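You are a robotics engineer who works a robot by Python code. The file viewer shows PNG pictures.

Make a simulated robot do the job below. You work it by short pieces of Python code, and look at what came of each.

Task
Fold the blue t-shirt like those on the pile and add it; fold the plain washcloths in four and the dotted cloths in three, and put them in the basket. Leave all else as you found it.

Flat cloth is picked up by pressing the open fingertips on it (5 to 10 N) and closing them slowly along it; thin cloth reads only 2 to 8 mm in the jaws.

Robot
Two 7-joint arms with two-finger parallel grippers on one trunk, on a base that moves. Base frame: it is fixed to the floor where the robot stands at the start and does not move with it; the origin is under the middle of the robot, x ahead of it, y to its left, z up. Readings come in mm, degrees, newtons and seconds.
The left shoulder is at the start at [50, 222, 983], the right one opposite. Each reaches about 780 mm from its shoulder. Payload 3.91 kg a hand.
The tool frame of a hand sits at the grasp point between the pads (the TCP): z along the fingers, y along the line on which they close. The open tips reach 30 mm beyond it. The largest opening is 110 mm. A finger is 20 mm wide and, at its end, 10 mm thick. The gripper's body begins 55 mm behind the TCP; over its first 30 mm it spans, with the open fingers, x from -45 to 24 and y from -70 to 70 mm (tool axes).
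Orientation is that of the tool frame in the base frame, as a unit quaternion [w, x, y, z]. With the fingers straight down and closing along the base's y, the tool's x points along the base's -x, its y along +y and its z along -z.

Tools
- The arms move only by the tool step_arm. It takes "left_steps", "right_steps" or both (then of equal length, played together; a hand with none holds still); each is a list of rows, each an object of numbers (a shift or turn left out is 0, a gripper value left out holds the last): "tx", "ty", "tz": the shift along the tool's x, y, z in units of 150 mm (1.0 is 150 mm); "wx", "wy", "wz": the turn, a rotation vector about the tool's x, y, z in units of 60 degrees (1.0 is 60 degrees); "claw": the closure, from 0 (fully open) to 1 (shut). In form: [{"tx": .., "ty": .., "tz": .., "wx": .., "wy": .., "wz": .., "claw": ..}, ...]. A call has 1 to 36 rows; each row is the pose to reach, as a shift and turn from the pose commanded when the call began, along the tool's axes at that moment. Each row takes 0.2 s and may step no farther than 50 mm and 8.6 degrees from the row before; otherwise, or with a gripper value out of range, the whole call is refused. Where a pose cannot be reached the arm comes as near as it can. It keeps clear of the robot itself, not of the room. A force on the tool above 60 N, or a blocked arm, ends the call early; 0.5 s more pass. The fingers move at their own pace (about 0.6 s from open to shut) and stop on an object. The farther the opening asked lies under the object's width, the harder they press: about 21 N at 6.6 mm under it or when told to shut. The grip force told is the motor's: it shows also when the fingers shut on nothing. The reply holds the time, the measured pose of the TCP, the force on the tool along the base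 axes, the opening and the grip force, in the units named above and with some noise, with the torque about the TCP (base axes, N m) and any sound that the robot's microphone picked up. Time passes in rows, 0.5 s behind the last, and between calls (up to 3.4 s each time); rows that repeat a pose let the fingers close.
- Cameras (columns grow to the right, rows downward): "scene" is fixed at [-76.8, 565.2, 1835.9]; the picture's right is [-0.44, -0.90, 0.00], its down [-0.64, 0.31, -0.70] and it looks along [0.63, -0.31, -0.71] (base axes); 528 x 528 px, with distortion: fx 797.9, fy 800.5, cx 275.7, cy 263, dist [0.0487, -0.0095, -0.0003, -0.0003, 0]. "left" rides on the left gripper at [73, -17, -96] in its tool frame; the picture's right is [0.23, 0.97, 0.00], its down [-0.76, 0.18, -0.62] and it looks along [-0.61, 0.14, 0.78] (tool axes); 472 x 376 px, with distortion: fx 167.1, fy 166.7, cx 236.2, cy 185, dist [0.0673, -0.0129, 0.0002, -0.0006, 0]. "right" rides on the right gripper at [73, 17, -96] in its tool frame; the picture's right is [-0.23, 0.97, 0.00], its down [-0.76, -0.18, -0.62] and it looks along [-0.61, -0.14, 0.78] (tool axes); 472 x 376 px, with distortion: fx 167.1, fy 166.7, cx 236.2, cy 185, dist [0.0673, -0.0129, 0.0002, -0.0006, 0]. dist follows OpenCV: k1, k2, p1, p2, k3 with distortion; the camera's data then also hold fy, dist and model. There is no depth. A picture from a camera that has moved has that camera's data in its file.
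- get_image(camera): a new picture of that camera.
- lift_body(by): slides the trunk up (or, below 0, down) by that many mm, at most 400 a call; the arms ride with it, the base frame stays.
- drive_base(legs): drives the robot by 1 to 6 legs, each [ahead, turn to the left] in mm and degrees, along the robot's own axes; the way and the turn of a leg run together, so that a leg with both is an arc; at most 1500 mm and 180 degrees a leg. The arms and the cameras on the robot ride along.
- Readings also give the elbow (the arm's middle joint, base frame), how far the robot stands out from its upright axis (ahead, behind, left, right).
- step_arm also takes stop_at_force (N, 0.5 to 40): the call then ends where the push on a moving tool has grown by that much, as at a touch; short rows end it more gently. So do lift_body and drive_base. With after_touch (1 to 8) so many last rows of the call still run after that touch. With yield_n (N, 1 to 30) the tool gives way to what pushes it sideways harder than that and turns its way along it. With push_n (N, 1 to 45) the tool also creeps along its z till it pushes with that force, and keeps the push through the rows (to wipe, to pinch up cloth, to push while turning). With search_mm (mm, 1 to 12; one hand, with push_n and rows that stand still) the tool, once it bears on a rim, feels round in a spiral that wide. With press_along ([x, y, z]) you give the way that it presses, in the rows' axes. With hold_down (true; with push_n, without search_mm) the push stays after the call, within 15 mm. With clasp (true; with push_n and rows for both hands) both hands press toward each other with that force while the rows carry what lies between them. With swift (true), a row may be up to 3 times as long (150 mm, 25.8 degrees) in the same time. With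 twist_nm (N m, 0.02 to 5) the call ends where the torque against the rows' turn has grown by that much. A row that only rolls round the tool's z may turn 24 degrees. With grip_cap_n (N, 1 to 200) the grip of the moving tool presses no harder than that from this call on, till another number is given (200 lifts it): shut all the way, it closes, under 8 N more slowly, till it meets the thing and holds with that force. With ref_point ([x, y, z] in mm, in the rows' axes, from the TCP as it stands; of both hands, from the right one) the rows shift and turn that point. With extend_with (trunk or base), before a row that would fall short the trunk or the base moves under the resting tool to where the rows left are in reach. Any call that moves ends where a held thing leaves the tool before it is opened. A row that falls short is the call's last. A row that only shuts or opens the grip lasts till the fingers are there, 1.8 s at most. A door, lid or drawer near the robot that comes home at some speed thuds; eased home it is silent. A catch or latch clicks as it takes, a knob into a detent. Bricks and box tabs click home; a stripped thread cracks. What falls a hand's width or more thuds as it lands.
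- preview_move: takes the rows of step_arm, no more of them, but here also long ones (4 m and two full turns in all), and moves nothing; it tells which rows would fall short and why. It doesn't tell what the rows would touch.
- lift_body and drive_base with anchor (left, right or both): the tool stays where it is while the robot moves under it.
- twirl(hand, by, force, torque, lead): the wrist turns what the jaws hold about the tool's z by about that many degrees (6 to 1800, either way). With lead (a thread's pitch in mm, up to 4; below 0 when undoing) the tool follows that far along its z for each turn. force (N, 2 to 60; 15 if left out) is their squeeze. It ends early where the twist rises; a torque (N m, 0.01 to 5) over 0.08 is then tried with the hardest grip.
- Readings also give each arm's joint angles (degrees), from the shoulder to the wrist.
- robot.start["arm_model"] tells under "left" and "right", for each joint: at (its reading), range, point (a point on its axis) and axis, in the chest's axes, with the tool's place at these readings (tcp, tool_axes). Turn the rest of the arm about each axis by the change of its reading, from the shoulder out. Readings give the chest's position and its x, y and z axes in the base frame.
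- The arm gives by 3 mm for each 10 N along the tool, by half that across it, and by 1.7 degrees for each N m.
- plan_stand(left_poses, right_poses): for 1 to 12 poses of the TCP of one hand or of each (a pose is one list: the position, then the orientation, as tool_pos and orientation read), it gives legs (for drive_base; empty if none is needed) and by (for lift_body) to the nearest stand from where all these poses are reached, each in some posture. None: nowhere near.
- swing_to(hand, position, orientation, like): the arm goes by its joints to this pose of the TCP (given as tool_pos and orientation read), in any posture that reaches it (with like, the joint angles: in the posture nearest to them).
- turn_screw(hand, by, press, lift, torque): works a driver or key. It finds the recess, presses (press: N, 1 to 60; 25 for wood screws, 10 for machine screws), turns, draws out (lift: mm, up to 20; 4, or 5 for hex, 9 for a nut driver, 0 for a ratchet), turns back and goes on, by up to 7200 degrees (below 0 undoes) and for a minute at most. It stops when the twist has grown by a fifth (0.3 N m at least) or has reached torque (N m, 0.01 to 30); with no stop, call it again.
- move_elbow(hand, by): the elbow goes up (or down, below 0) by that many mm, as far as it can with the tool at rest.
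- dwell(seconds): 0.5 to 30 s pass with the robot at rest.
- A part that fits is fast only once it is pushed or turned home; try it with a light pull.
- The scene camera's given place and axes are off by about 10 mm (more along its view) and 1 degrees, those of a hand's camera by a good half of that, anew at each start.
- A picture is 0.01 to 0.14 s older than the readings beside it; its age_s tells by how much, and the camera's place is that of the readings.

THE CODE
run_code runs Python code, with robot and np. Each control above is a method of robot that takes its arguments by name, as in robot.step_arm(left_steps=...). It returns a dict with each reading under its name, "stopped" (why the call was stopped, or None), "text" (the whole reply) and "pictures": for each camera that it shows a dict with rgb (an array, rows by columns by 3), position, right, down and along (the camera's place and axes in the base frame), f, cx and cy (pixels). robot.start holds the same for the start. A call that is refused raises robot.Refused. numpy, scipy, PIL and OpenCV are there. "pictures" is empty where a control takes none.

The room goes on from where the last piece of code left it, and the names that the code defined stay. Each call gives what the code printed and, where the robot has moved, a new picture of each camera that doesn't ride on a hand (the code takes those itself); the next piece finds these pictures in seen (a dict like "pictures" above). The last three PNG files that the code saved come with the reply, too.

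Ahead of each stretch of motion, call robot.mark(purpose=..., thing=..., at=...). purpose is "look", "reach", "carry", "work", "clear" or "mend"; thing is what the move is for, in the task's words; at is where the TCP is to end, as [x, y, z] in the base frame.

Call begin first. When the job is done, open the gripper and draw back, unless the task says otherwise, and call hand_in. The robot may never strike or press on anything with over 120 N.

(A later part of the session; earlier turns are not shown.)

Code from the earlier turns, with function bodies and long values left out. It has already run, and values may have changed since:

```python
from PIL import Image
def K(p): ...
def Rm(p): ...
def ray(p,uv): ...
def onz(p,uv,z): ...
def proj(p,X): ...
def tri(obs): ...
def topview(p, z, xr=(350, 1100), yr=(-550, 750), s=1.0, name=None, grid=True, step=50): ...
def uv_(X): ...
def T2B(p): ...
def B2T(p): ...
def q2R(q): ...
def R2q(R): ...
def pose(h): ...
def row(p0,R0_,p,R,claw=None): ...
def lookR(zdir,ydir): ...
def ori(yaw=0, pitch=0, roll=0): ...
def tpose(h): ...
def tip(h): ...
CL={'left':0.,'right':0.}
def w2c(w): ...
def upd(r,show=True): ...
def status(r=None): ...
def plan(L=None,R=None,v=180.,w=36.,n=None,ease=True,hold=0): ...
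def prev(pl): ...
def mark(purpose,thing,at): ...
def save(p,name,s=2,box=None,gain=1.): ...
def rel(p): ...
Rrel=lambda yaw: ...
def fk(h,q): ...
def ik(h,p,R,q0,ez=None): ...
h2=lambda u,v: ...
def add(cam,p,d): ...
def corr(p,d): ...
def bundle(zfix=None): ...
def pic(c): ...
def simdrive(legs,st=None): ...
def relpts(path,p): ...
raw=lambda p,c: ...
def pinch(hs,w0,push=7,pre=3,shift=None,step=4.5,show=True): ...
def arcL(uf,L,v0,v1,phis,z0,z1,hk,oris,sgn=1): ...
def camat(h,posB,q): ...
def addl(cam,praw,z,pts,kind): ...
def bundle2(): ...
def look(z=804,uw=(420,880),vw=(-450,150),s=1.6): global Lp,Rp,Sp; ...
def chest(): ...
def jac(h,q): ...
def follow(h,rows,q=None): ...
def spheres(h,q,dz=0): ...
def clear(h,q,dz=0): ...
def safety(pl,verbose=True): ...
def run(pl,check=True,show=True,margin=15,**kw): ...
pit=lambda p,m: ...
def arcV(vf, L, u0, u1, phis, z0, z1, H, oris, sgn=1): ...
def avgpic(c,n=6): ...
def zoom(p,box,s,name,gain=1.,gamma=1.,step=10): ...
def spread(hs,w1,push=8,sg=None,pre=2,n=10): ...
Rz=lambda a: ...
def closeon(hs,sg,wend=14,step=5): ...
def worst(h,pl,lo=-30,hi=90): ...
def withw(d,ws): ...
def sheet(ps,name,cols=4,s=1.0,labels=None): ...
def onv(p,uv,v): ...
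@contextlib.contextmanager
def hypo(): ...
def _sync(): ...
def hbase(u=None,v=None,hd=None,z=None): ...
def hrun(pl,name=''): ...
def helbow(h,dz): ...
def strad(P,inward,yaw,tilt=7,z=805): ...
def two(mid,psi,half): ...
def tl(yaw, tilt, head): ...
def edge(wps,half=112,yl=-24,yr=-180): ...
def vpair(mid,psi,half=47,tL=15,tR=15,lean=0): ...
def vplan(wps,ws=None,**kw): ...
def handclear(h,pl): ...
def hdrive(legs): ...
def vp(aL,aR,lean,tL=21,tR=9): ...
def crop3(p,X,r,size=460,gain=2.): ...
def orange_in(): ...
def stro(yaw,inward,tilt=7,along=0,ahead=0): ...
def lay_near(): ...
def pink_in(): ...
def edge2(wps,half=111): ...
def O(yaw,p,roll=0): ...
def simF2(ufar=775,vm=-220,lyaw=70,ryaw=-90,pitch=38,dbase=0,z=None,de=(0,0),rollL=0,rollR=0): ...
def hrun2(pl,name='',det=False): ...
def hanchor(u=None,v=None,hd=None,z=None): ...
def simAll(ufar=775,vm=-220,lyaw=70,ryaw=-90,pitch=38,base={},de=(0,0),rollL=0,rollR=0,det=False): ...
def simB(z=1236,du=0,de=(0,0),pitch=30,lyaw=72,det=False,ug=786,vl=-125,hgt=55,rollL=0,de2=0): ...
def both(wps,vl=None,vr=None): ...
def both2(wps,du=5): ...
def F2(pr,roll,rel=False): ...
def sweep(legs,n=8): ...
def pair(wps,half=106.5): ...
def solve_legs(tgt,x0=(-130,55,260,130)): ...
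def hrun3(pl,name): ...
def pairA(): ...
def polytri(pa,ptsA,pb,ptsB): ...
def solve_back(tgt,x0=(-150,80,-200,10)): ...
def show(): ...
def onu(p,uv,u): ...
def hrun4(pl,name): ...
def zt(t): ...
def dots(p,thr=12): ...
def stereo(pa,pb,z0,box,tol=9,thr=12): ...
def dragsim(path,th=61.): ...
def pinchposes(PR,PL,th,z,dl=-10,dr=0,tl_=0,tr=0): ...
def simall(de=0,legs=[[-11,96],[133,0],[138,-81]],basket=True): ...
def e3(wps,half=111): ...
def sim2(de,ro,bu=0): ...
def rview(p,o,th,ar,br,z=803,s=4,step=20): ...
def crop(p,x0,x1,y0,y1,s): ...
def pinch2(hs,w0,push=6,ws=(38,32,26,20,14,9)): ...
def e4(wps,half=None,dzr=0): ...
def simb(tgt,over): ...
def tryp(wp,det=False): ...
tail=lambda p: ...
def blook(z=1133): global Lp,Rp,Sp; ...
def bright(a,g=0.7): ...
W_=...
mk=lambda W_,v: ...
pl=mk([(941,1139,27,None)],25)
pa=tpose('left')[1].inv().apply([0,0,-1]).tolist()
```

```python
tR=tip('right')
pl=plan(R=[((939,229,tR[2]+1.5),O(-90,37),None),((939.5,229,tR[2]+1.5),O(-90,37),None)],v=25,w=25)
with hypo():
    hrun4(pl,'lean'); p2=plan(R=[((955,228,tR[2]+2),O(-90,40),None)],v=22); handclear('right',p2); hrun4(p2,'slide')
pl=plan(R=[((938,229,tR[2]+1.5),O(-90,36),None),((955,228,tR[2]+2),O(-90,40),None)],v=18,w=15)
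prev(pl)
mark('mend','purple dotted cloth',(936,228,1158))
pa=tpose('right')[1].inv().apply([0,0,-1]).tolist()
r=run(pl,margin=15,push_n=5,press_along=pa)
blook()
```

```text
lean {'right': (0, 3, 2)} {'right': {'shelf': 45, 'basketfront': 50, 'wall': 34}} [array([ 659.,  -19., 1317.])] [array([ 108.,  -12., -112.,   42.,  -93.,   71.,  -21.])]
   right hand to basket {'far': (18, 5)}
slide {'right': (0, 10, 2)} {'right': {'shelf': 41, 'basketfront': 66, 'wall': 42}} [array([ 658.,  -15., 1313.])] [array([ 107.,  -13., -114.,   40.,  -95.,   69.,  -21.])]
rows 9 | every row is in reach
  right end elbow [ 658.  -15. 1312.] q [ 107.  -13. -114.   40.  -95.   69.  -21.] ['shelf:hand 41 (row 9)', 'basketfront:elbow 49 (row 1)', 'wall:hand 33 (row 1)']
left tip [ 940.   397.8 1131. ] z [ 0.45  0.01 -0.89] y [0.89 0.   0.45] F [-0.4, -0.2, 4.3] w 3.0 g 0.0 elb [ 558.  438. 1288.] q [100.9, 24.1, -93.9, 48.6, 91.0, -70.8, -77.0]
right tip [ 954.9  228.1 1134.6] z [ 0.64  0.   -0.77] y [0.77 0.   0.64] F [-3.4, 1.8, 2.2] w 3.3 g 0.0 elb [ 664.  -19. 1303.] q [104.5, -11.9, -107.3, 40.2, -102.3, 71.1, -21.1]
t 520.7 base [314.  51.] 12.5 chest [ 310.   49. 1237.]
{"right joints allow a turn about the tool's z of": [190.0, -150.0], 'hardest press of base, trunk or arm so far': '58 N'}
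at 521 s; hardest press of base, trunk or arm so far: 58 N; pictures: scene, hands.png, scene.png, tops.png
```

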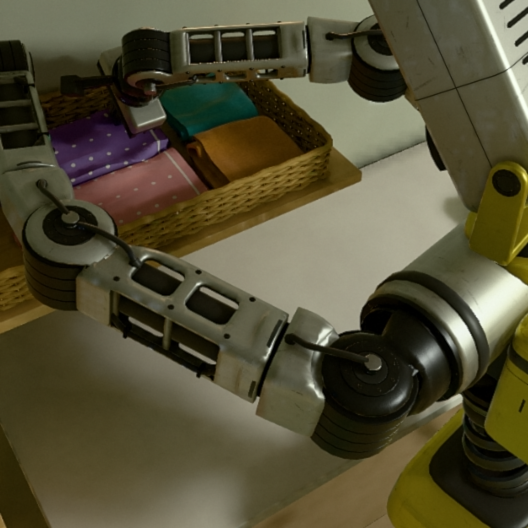

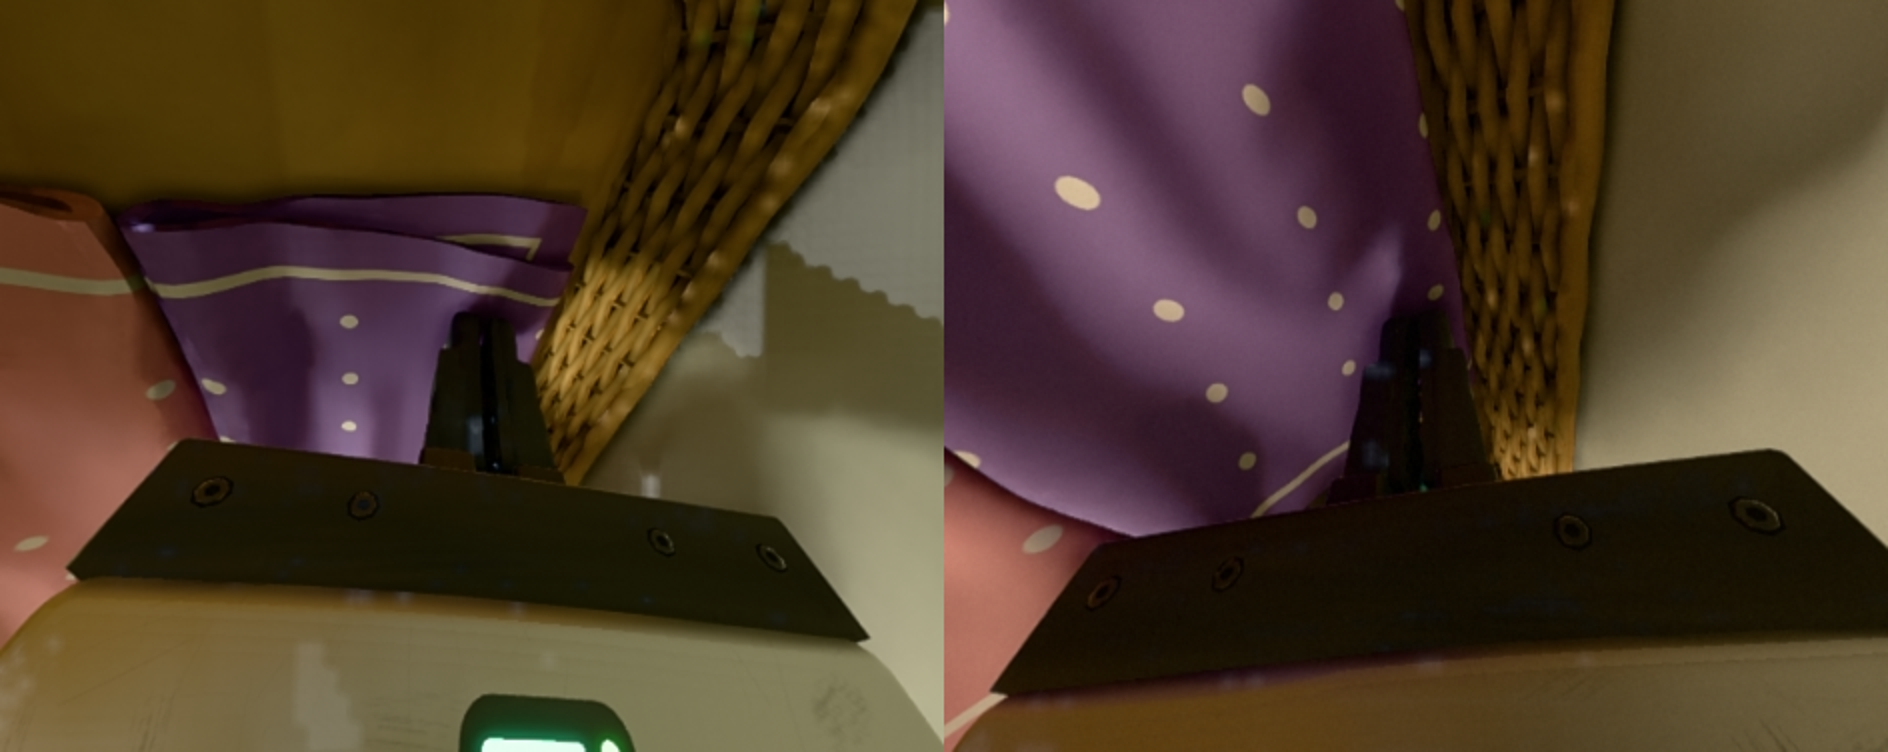

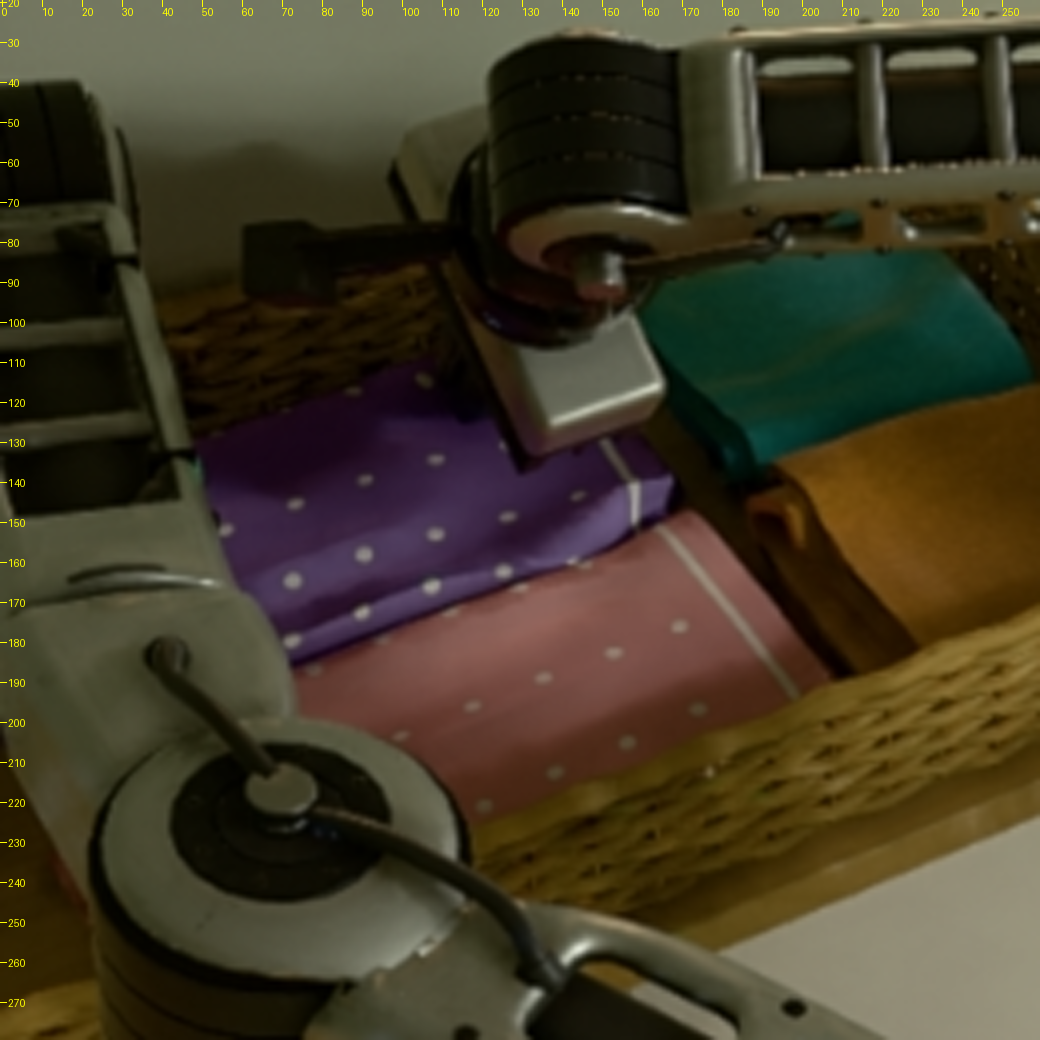

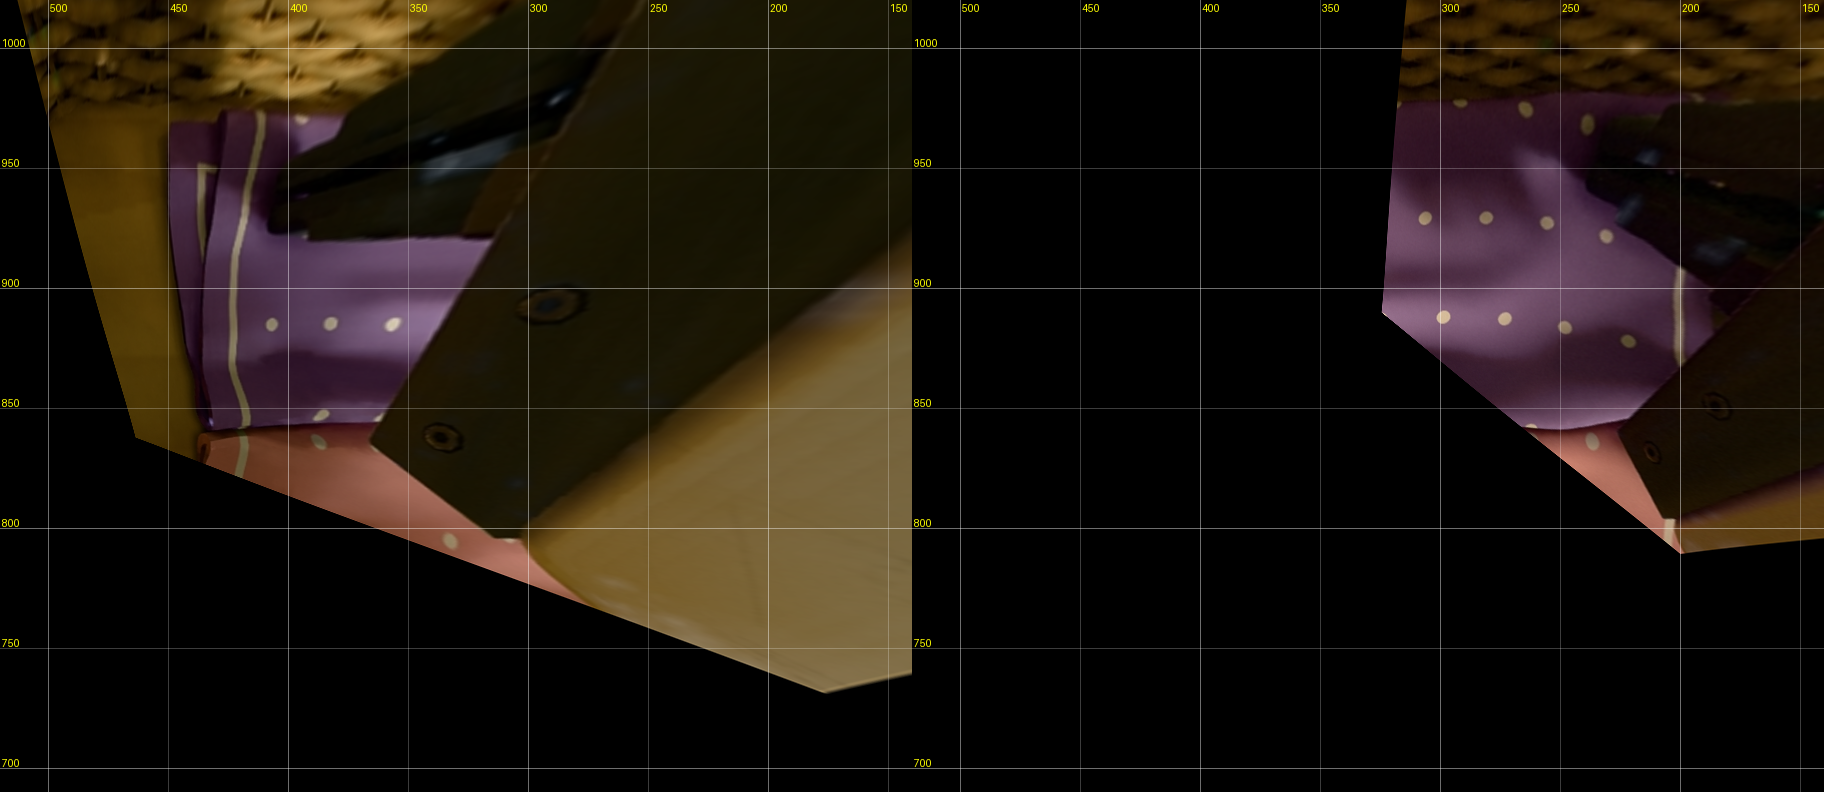

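```python
tL,tR=tip('left'),tip('right')
pl=plan(L=[(tL+[-4,0,22],None,None),((890,400,1210),O(-90,27),25),((820,395,1265),O(-90,24),44)],R=[(tR+[-5,0,22],None,None),((895,215,1210),O(-90,32),25),((820,185,1265),O(-90,24),44)],v=130)
prev(pl); handclear('left',pl); handclear('right',pl)
mark('clear','purple dotted cloth',(808,290,1292))
r=run(pl,margin=15)
blook()
```

```text
rows 9 | every row is in reach
   left hand to basket {'far': (33, 1), 'left': (44, 1)}
   right hand to basket {'far': (20, 1)}
  left end elbow [ 483.  491. 1351.] q [118.  39. -90.  74.  97. -90. -67.] ['shelf:hand 68 (row 1)', 'wall:hand 31 (row 1)', 'bed:elbow 67 (row 9)']
  right end elbow [ 650.  -83. 1394.] q [122.  -0. -93.  62. -84.  96. -17.] ['shelf:hand 50 (row 1)', 'basketfront:elbow 62 (row 1)', 'wall:hand 44 (row 1)']
left tip [ 820.9  396.1 1261.8] z [ 0.4  -0.   -0.92] y [ 0.92 -0.    0.4 ] F [0.8, 0.4, -0.8] w 42.4 g 0.0 elb [ 485.  492. 1347.] q [117.3, 39.1, -89.5, 73.6, 96.4, -90.8, -66.8]
right tip [ 821.1  185.  1262.7] z [ 0.41 -0.01 -0.91] y [ 0.91 -0.    0.41] F [1.3, 1.5, 0.2] w 42.5 g 0.0 elb [ 651.  -81. 1392.] q [121.9, -0.2, -92.8, 61.5, -83.9, 96.4, -16.9]
t 523.1 base [314.  51.] 12.5 chest [ 311.   49. 1235.]
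{"left joints allow a turn about the tool's z of": [100.0, -240.0], "right joints allow a turn about the tool's z of": [190.0, -150.0], 'hardest press of base, trunk or arm so far': '58 N'}
at 523 s; hardest press of base, trunk or arm so far: 58 N; pictures: scene, hands.png, scene.png, tops.png
```

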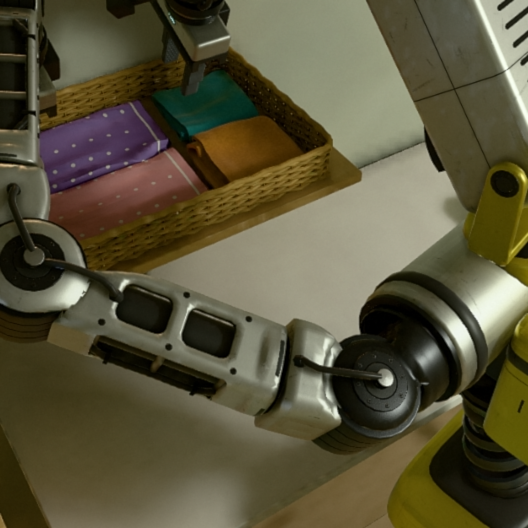

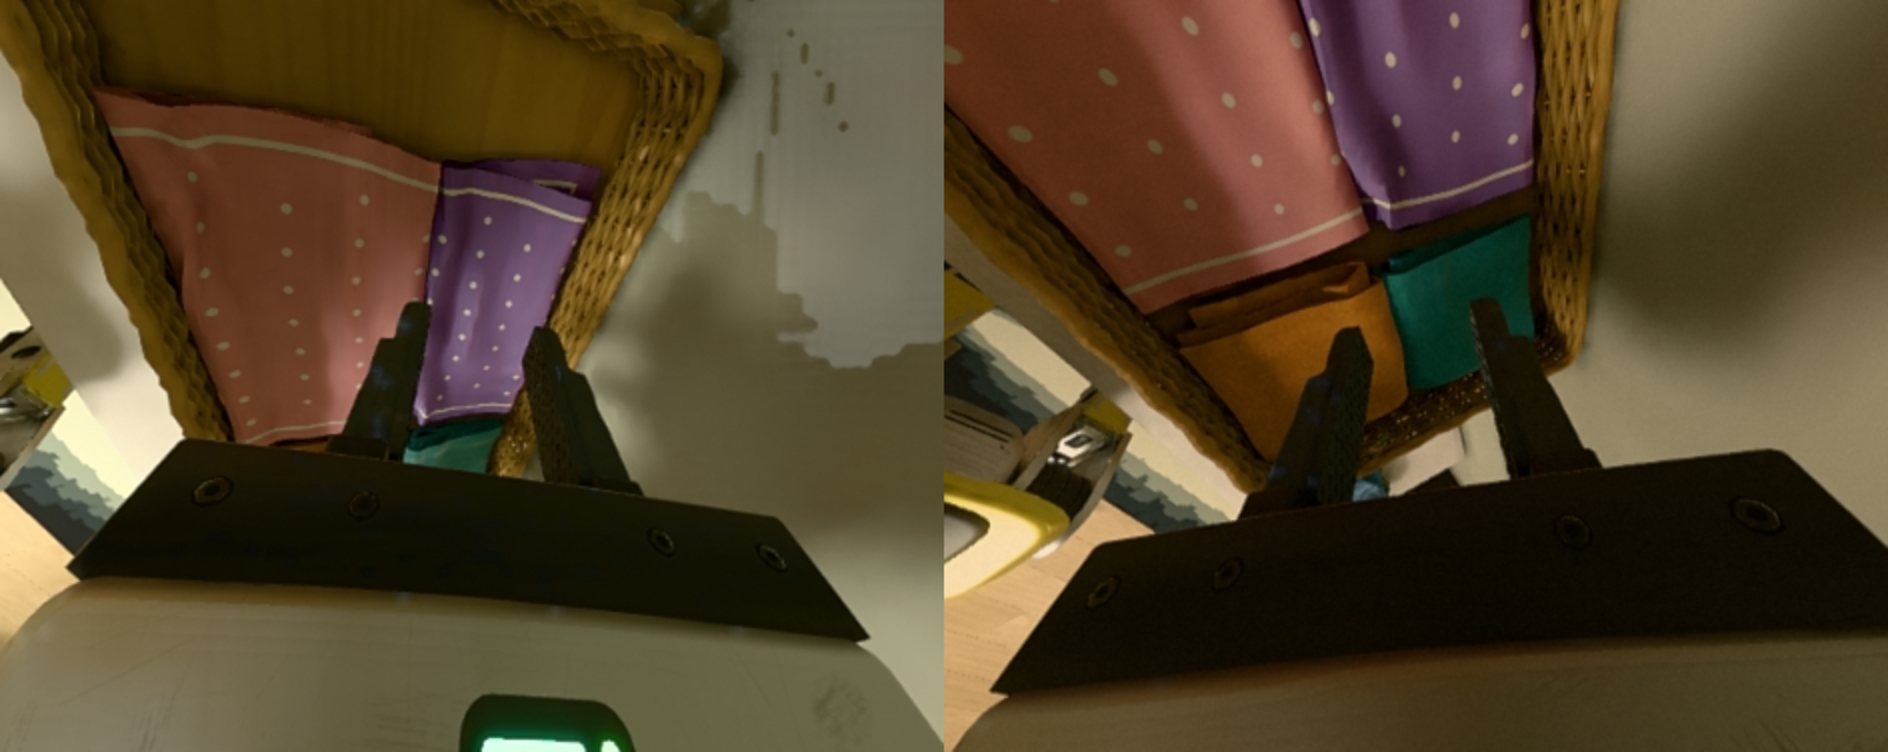

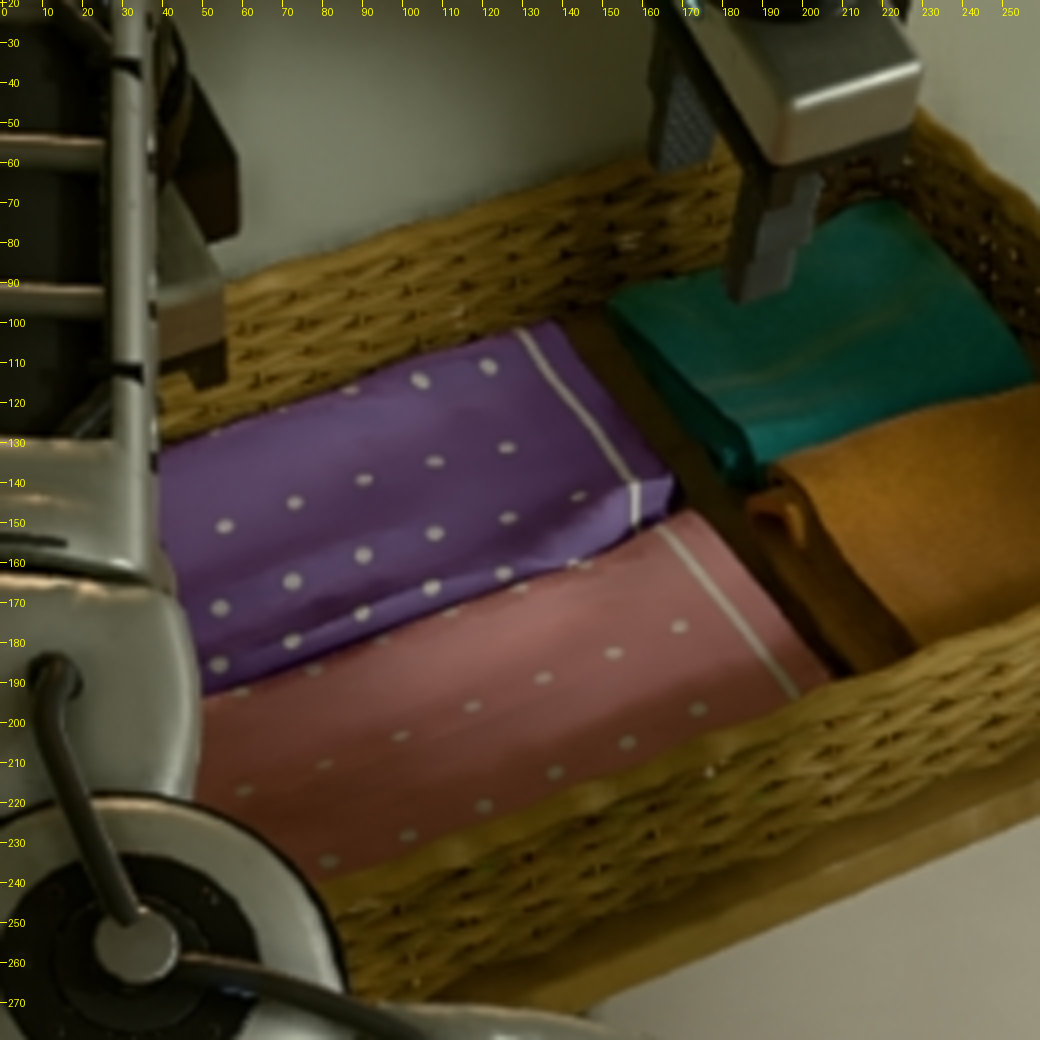

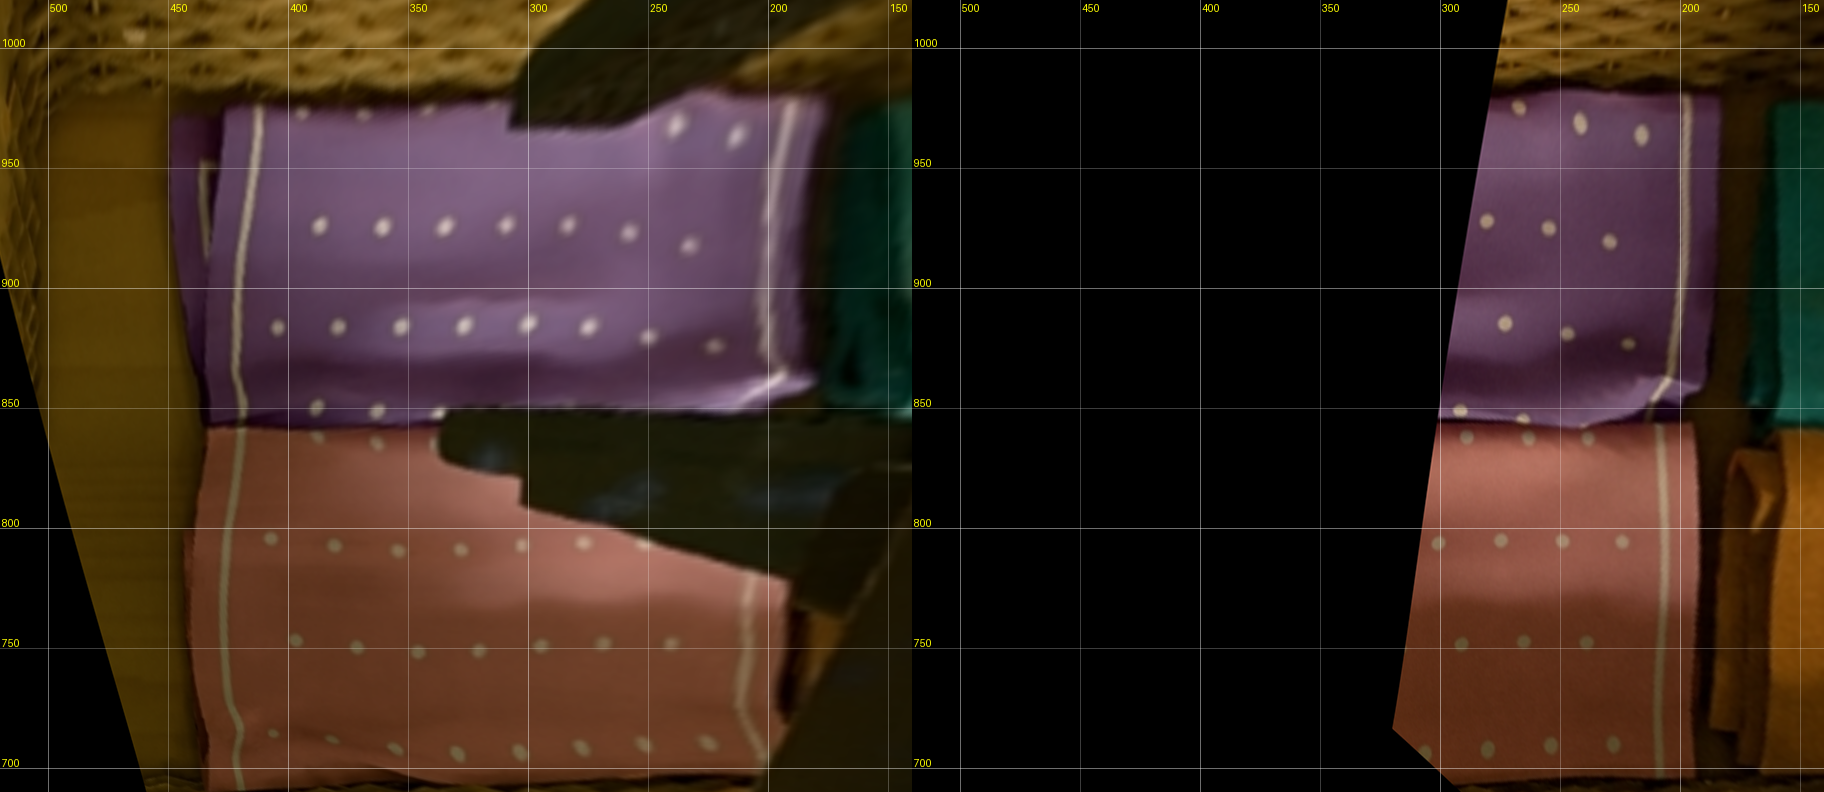

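```python
pl=plan(L=[((655,255,1270),O(-90,18,-5),105)],R=[((660,-20,1270),O(-90,18),105)],v=170)
ok=prev(pl); safety(pl); handclear('left',pl); handclear('right',pl)
if ok:
    mark('clear','basket',(648,118,1298))
    r=run(pl,margin=25)
Lp,Rp,Sp=avgpic('left'),avgpic('right'),avgpic('scene')
Image.fromarray(np.hstack([Lp['rgb'],Rp['rgb']])).resize((1888,752),Image.BICUBIC).save('hands.png')
Image.fromarray(Sp['rgb']).resize((1056,1056),Image.BICUBIC).save('scene.png')
st=robot.start['pictures']['scene']['rgb']; Image.fromarray(st).resize((1056,1056),Image.BICUBIC).save('start.png')
```

```text
rows 9 | every row is in reach
  left end elbow [ 449.  503. 1372.] q [126.  44. -82. 110. 114. -96. -30.] ['bed:elbow 51 (row 6)']
  right end elbow [ 619. -295. 1395.] q [131.  41. -81. 118. -62. 106.   4.] []
   left hand to basket {}
   right hand to basket {}
  left end elbow [ 449.  503. 1372.] q [126.  44. -82. 110. 114. -96. -30.] ['bed:elbow 51 (row 6)']
  right end elbow [ 619. -295. 1395.] q [131.  41. -81. 118. -62. 106.   4.] []
left tip [ 655.4  254.8 1270.2] z [ 0.31 -0.08 -0.95] y [0.95 0.03 0.31] F [-0.4, 1.4, 0.4] w 105.0 g 0.1 elb [ 448.  503. 1375.] q [126.6, 43.7, -83.3, 110.5, 114.0, -95.7, -29.7]
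right tip [ 660.9  -20.4 1269.4] z [ 0.31  0.01 -0.95] y [0.95 0.   0.31] F [0.9, 2.1, -0.2] w 105.4 g 0.1 elb [ 610. -300. 1404.] q [134.9, 41.8, -85.2, 118.7, -61.5, 103.2, 1.9]
t 525.4 base [314.  51.] 12.5 chest [ 311.   49. 1236.]
{"left joints allow a turn about the tool's z of": [140.0, -220.0], "right joints allow a turn about the tool's z of": [180.0, -180.0], 'hardest press of base, trunk or arm so far': '58 N'}
at 525 s; hardest press of base, trunk or arm so far: 58 N; pictures: scene, hands.png, scene.png, start.png
```

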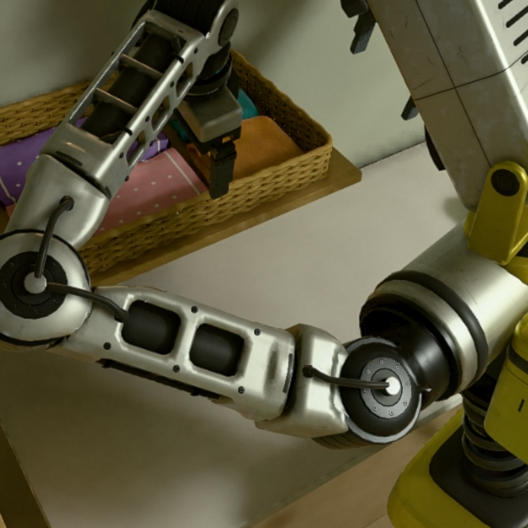

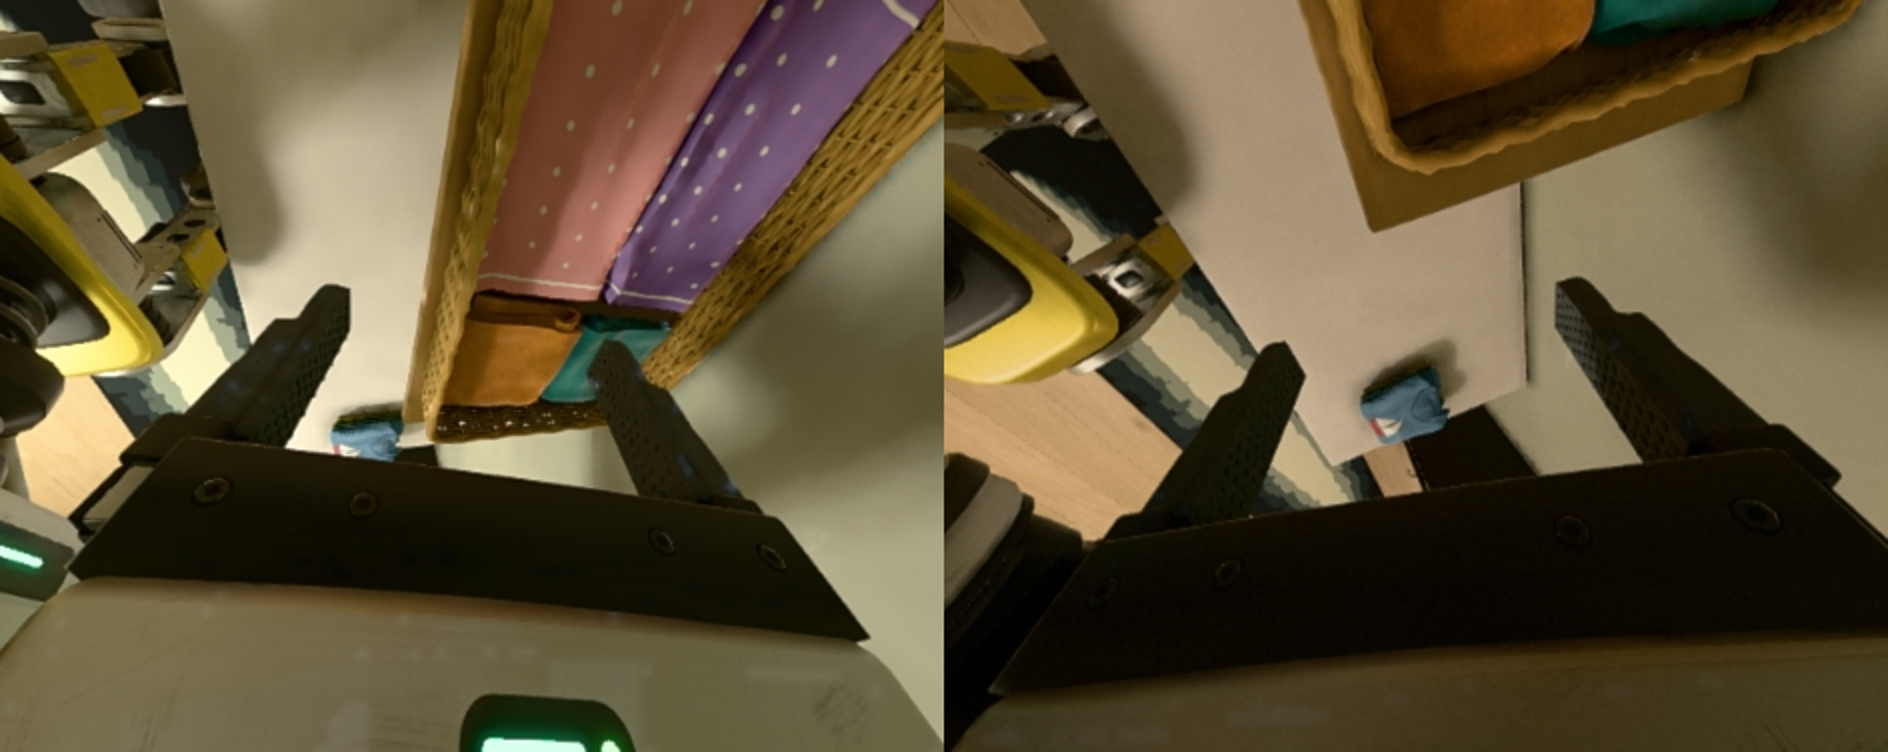

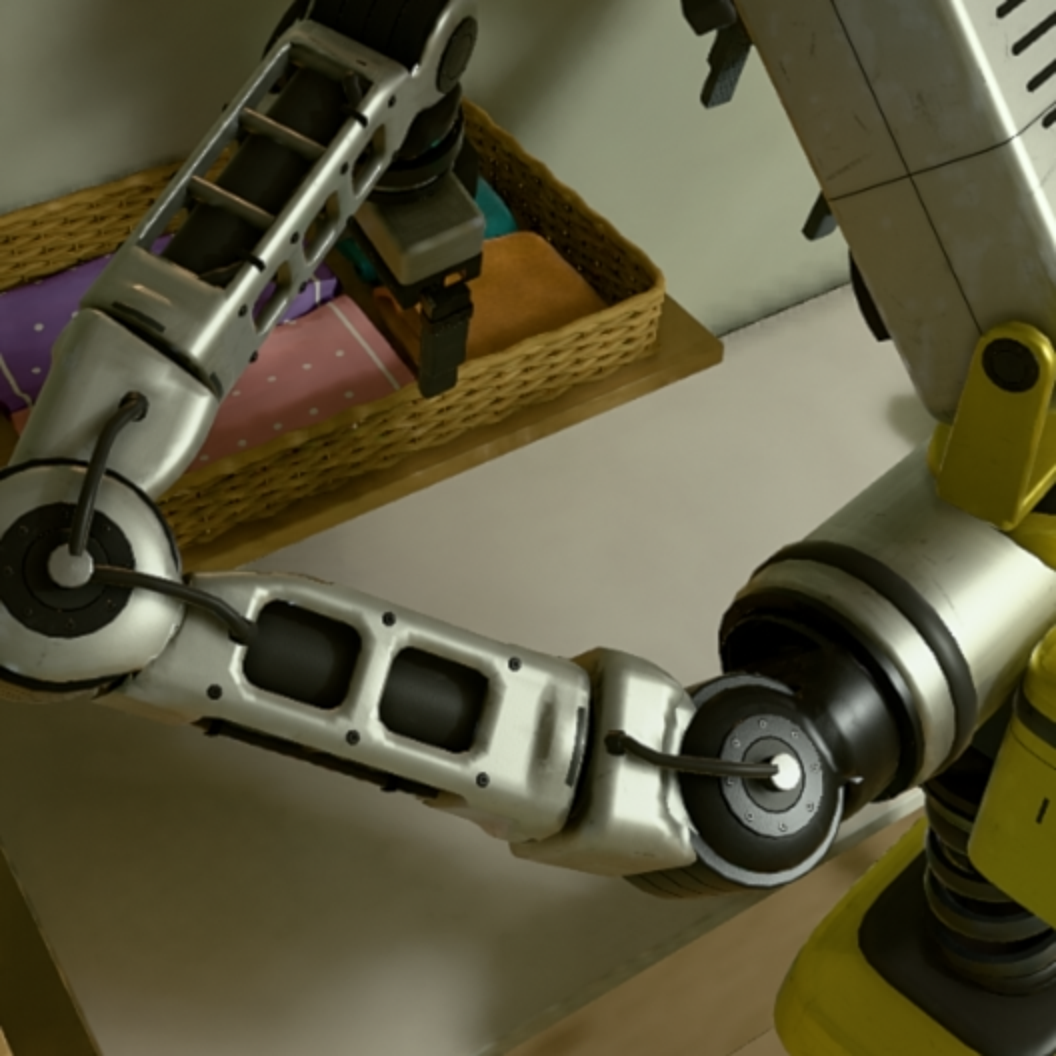

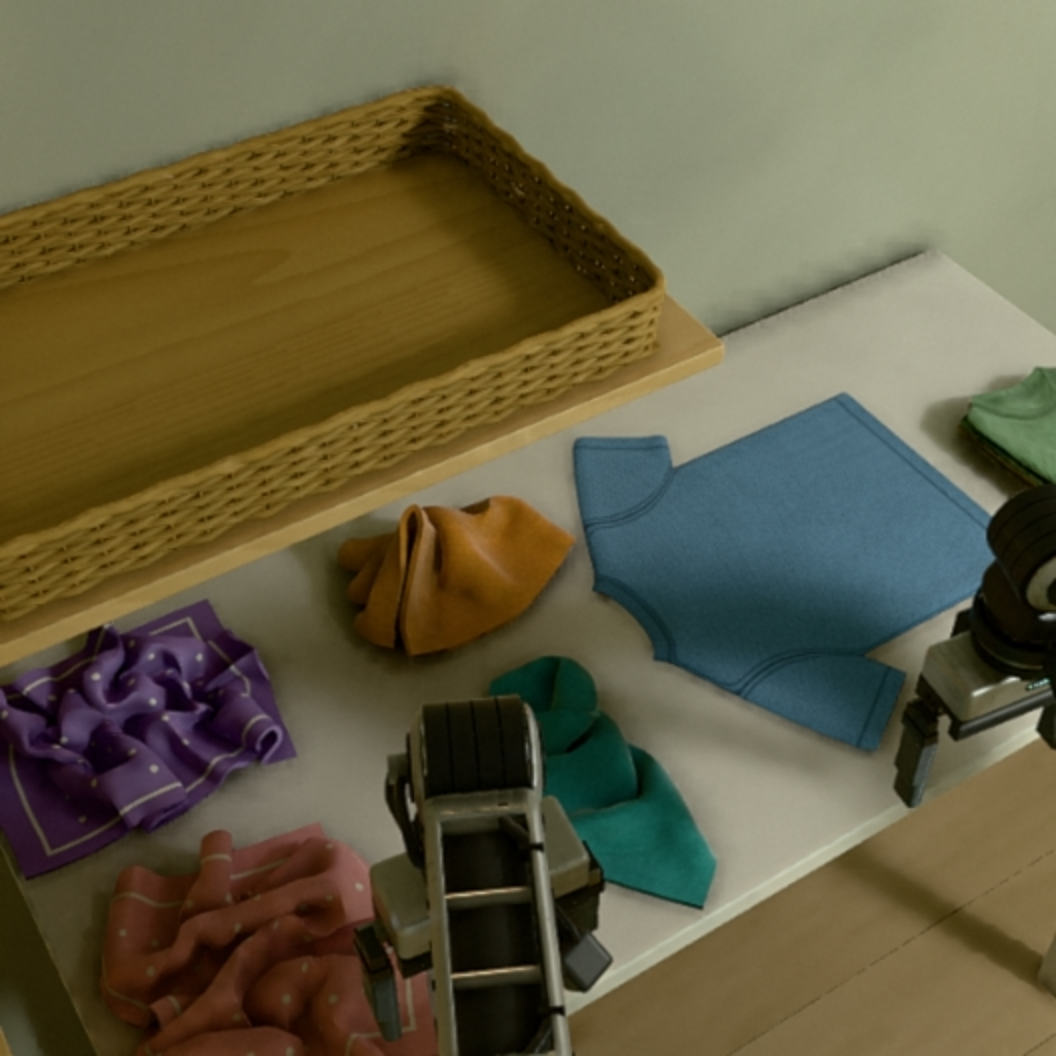

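Request:
hand_in()

```text
Handed in.
```

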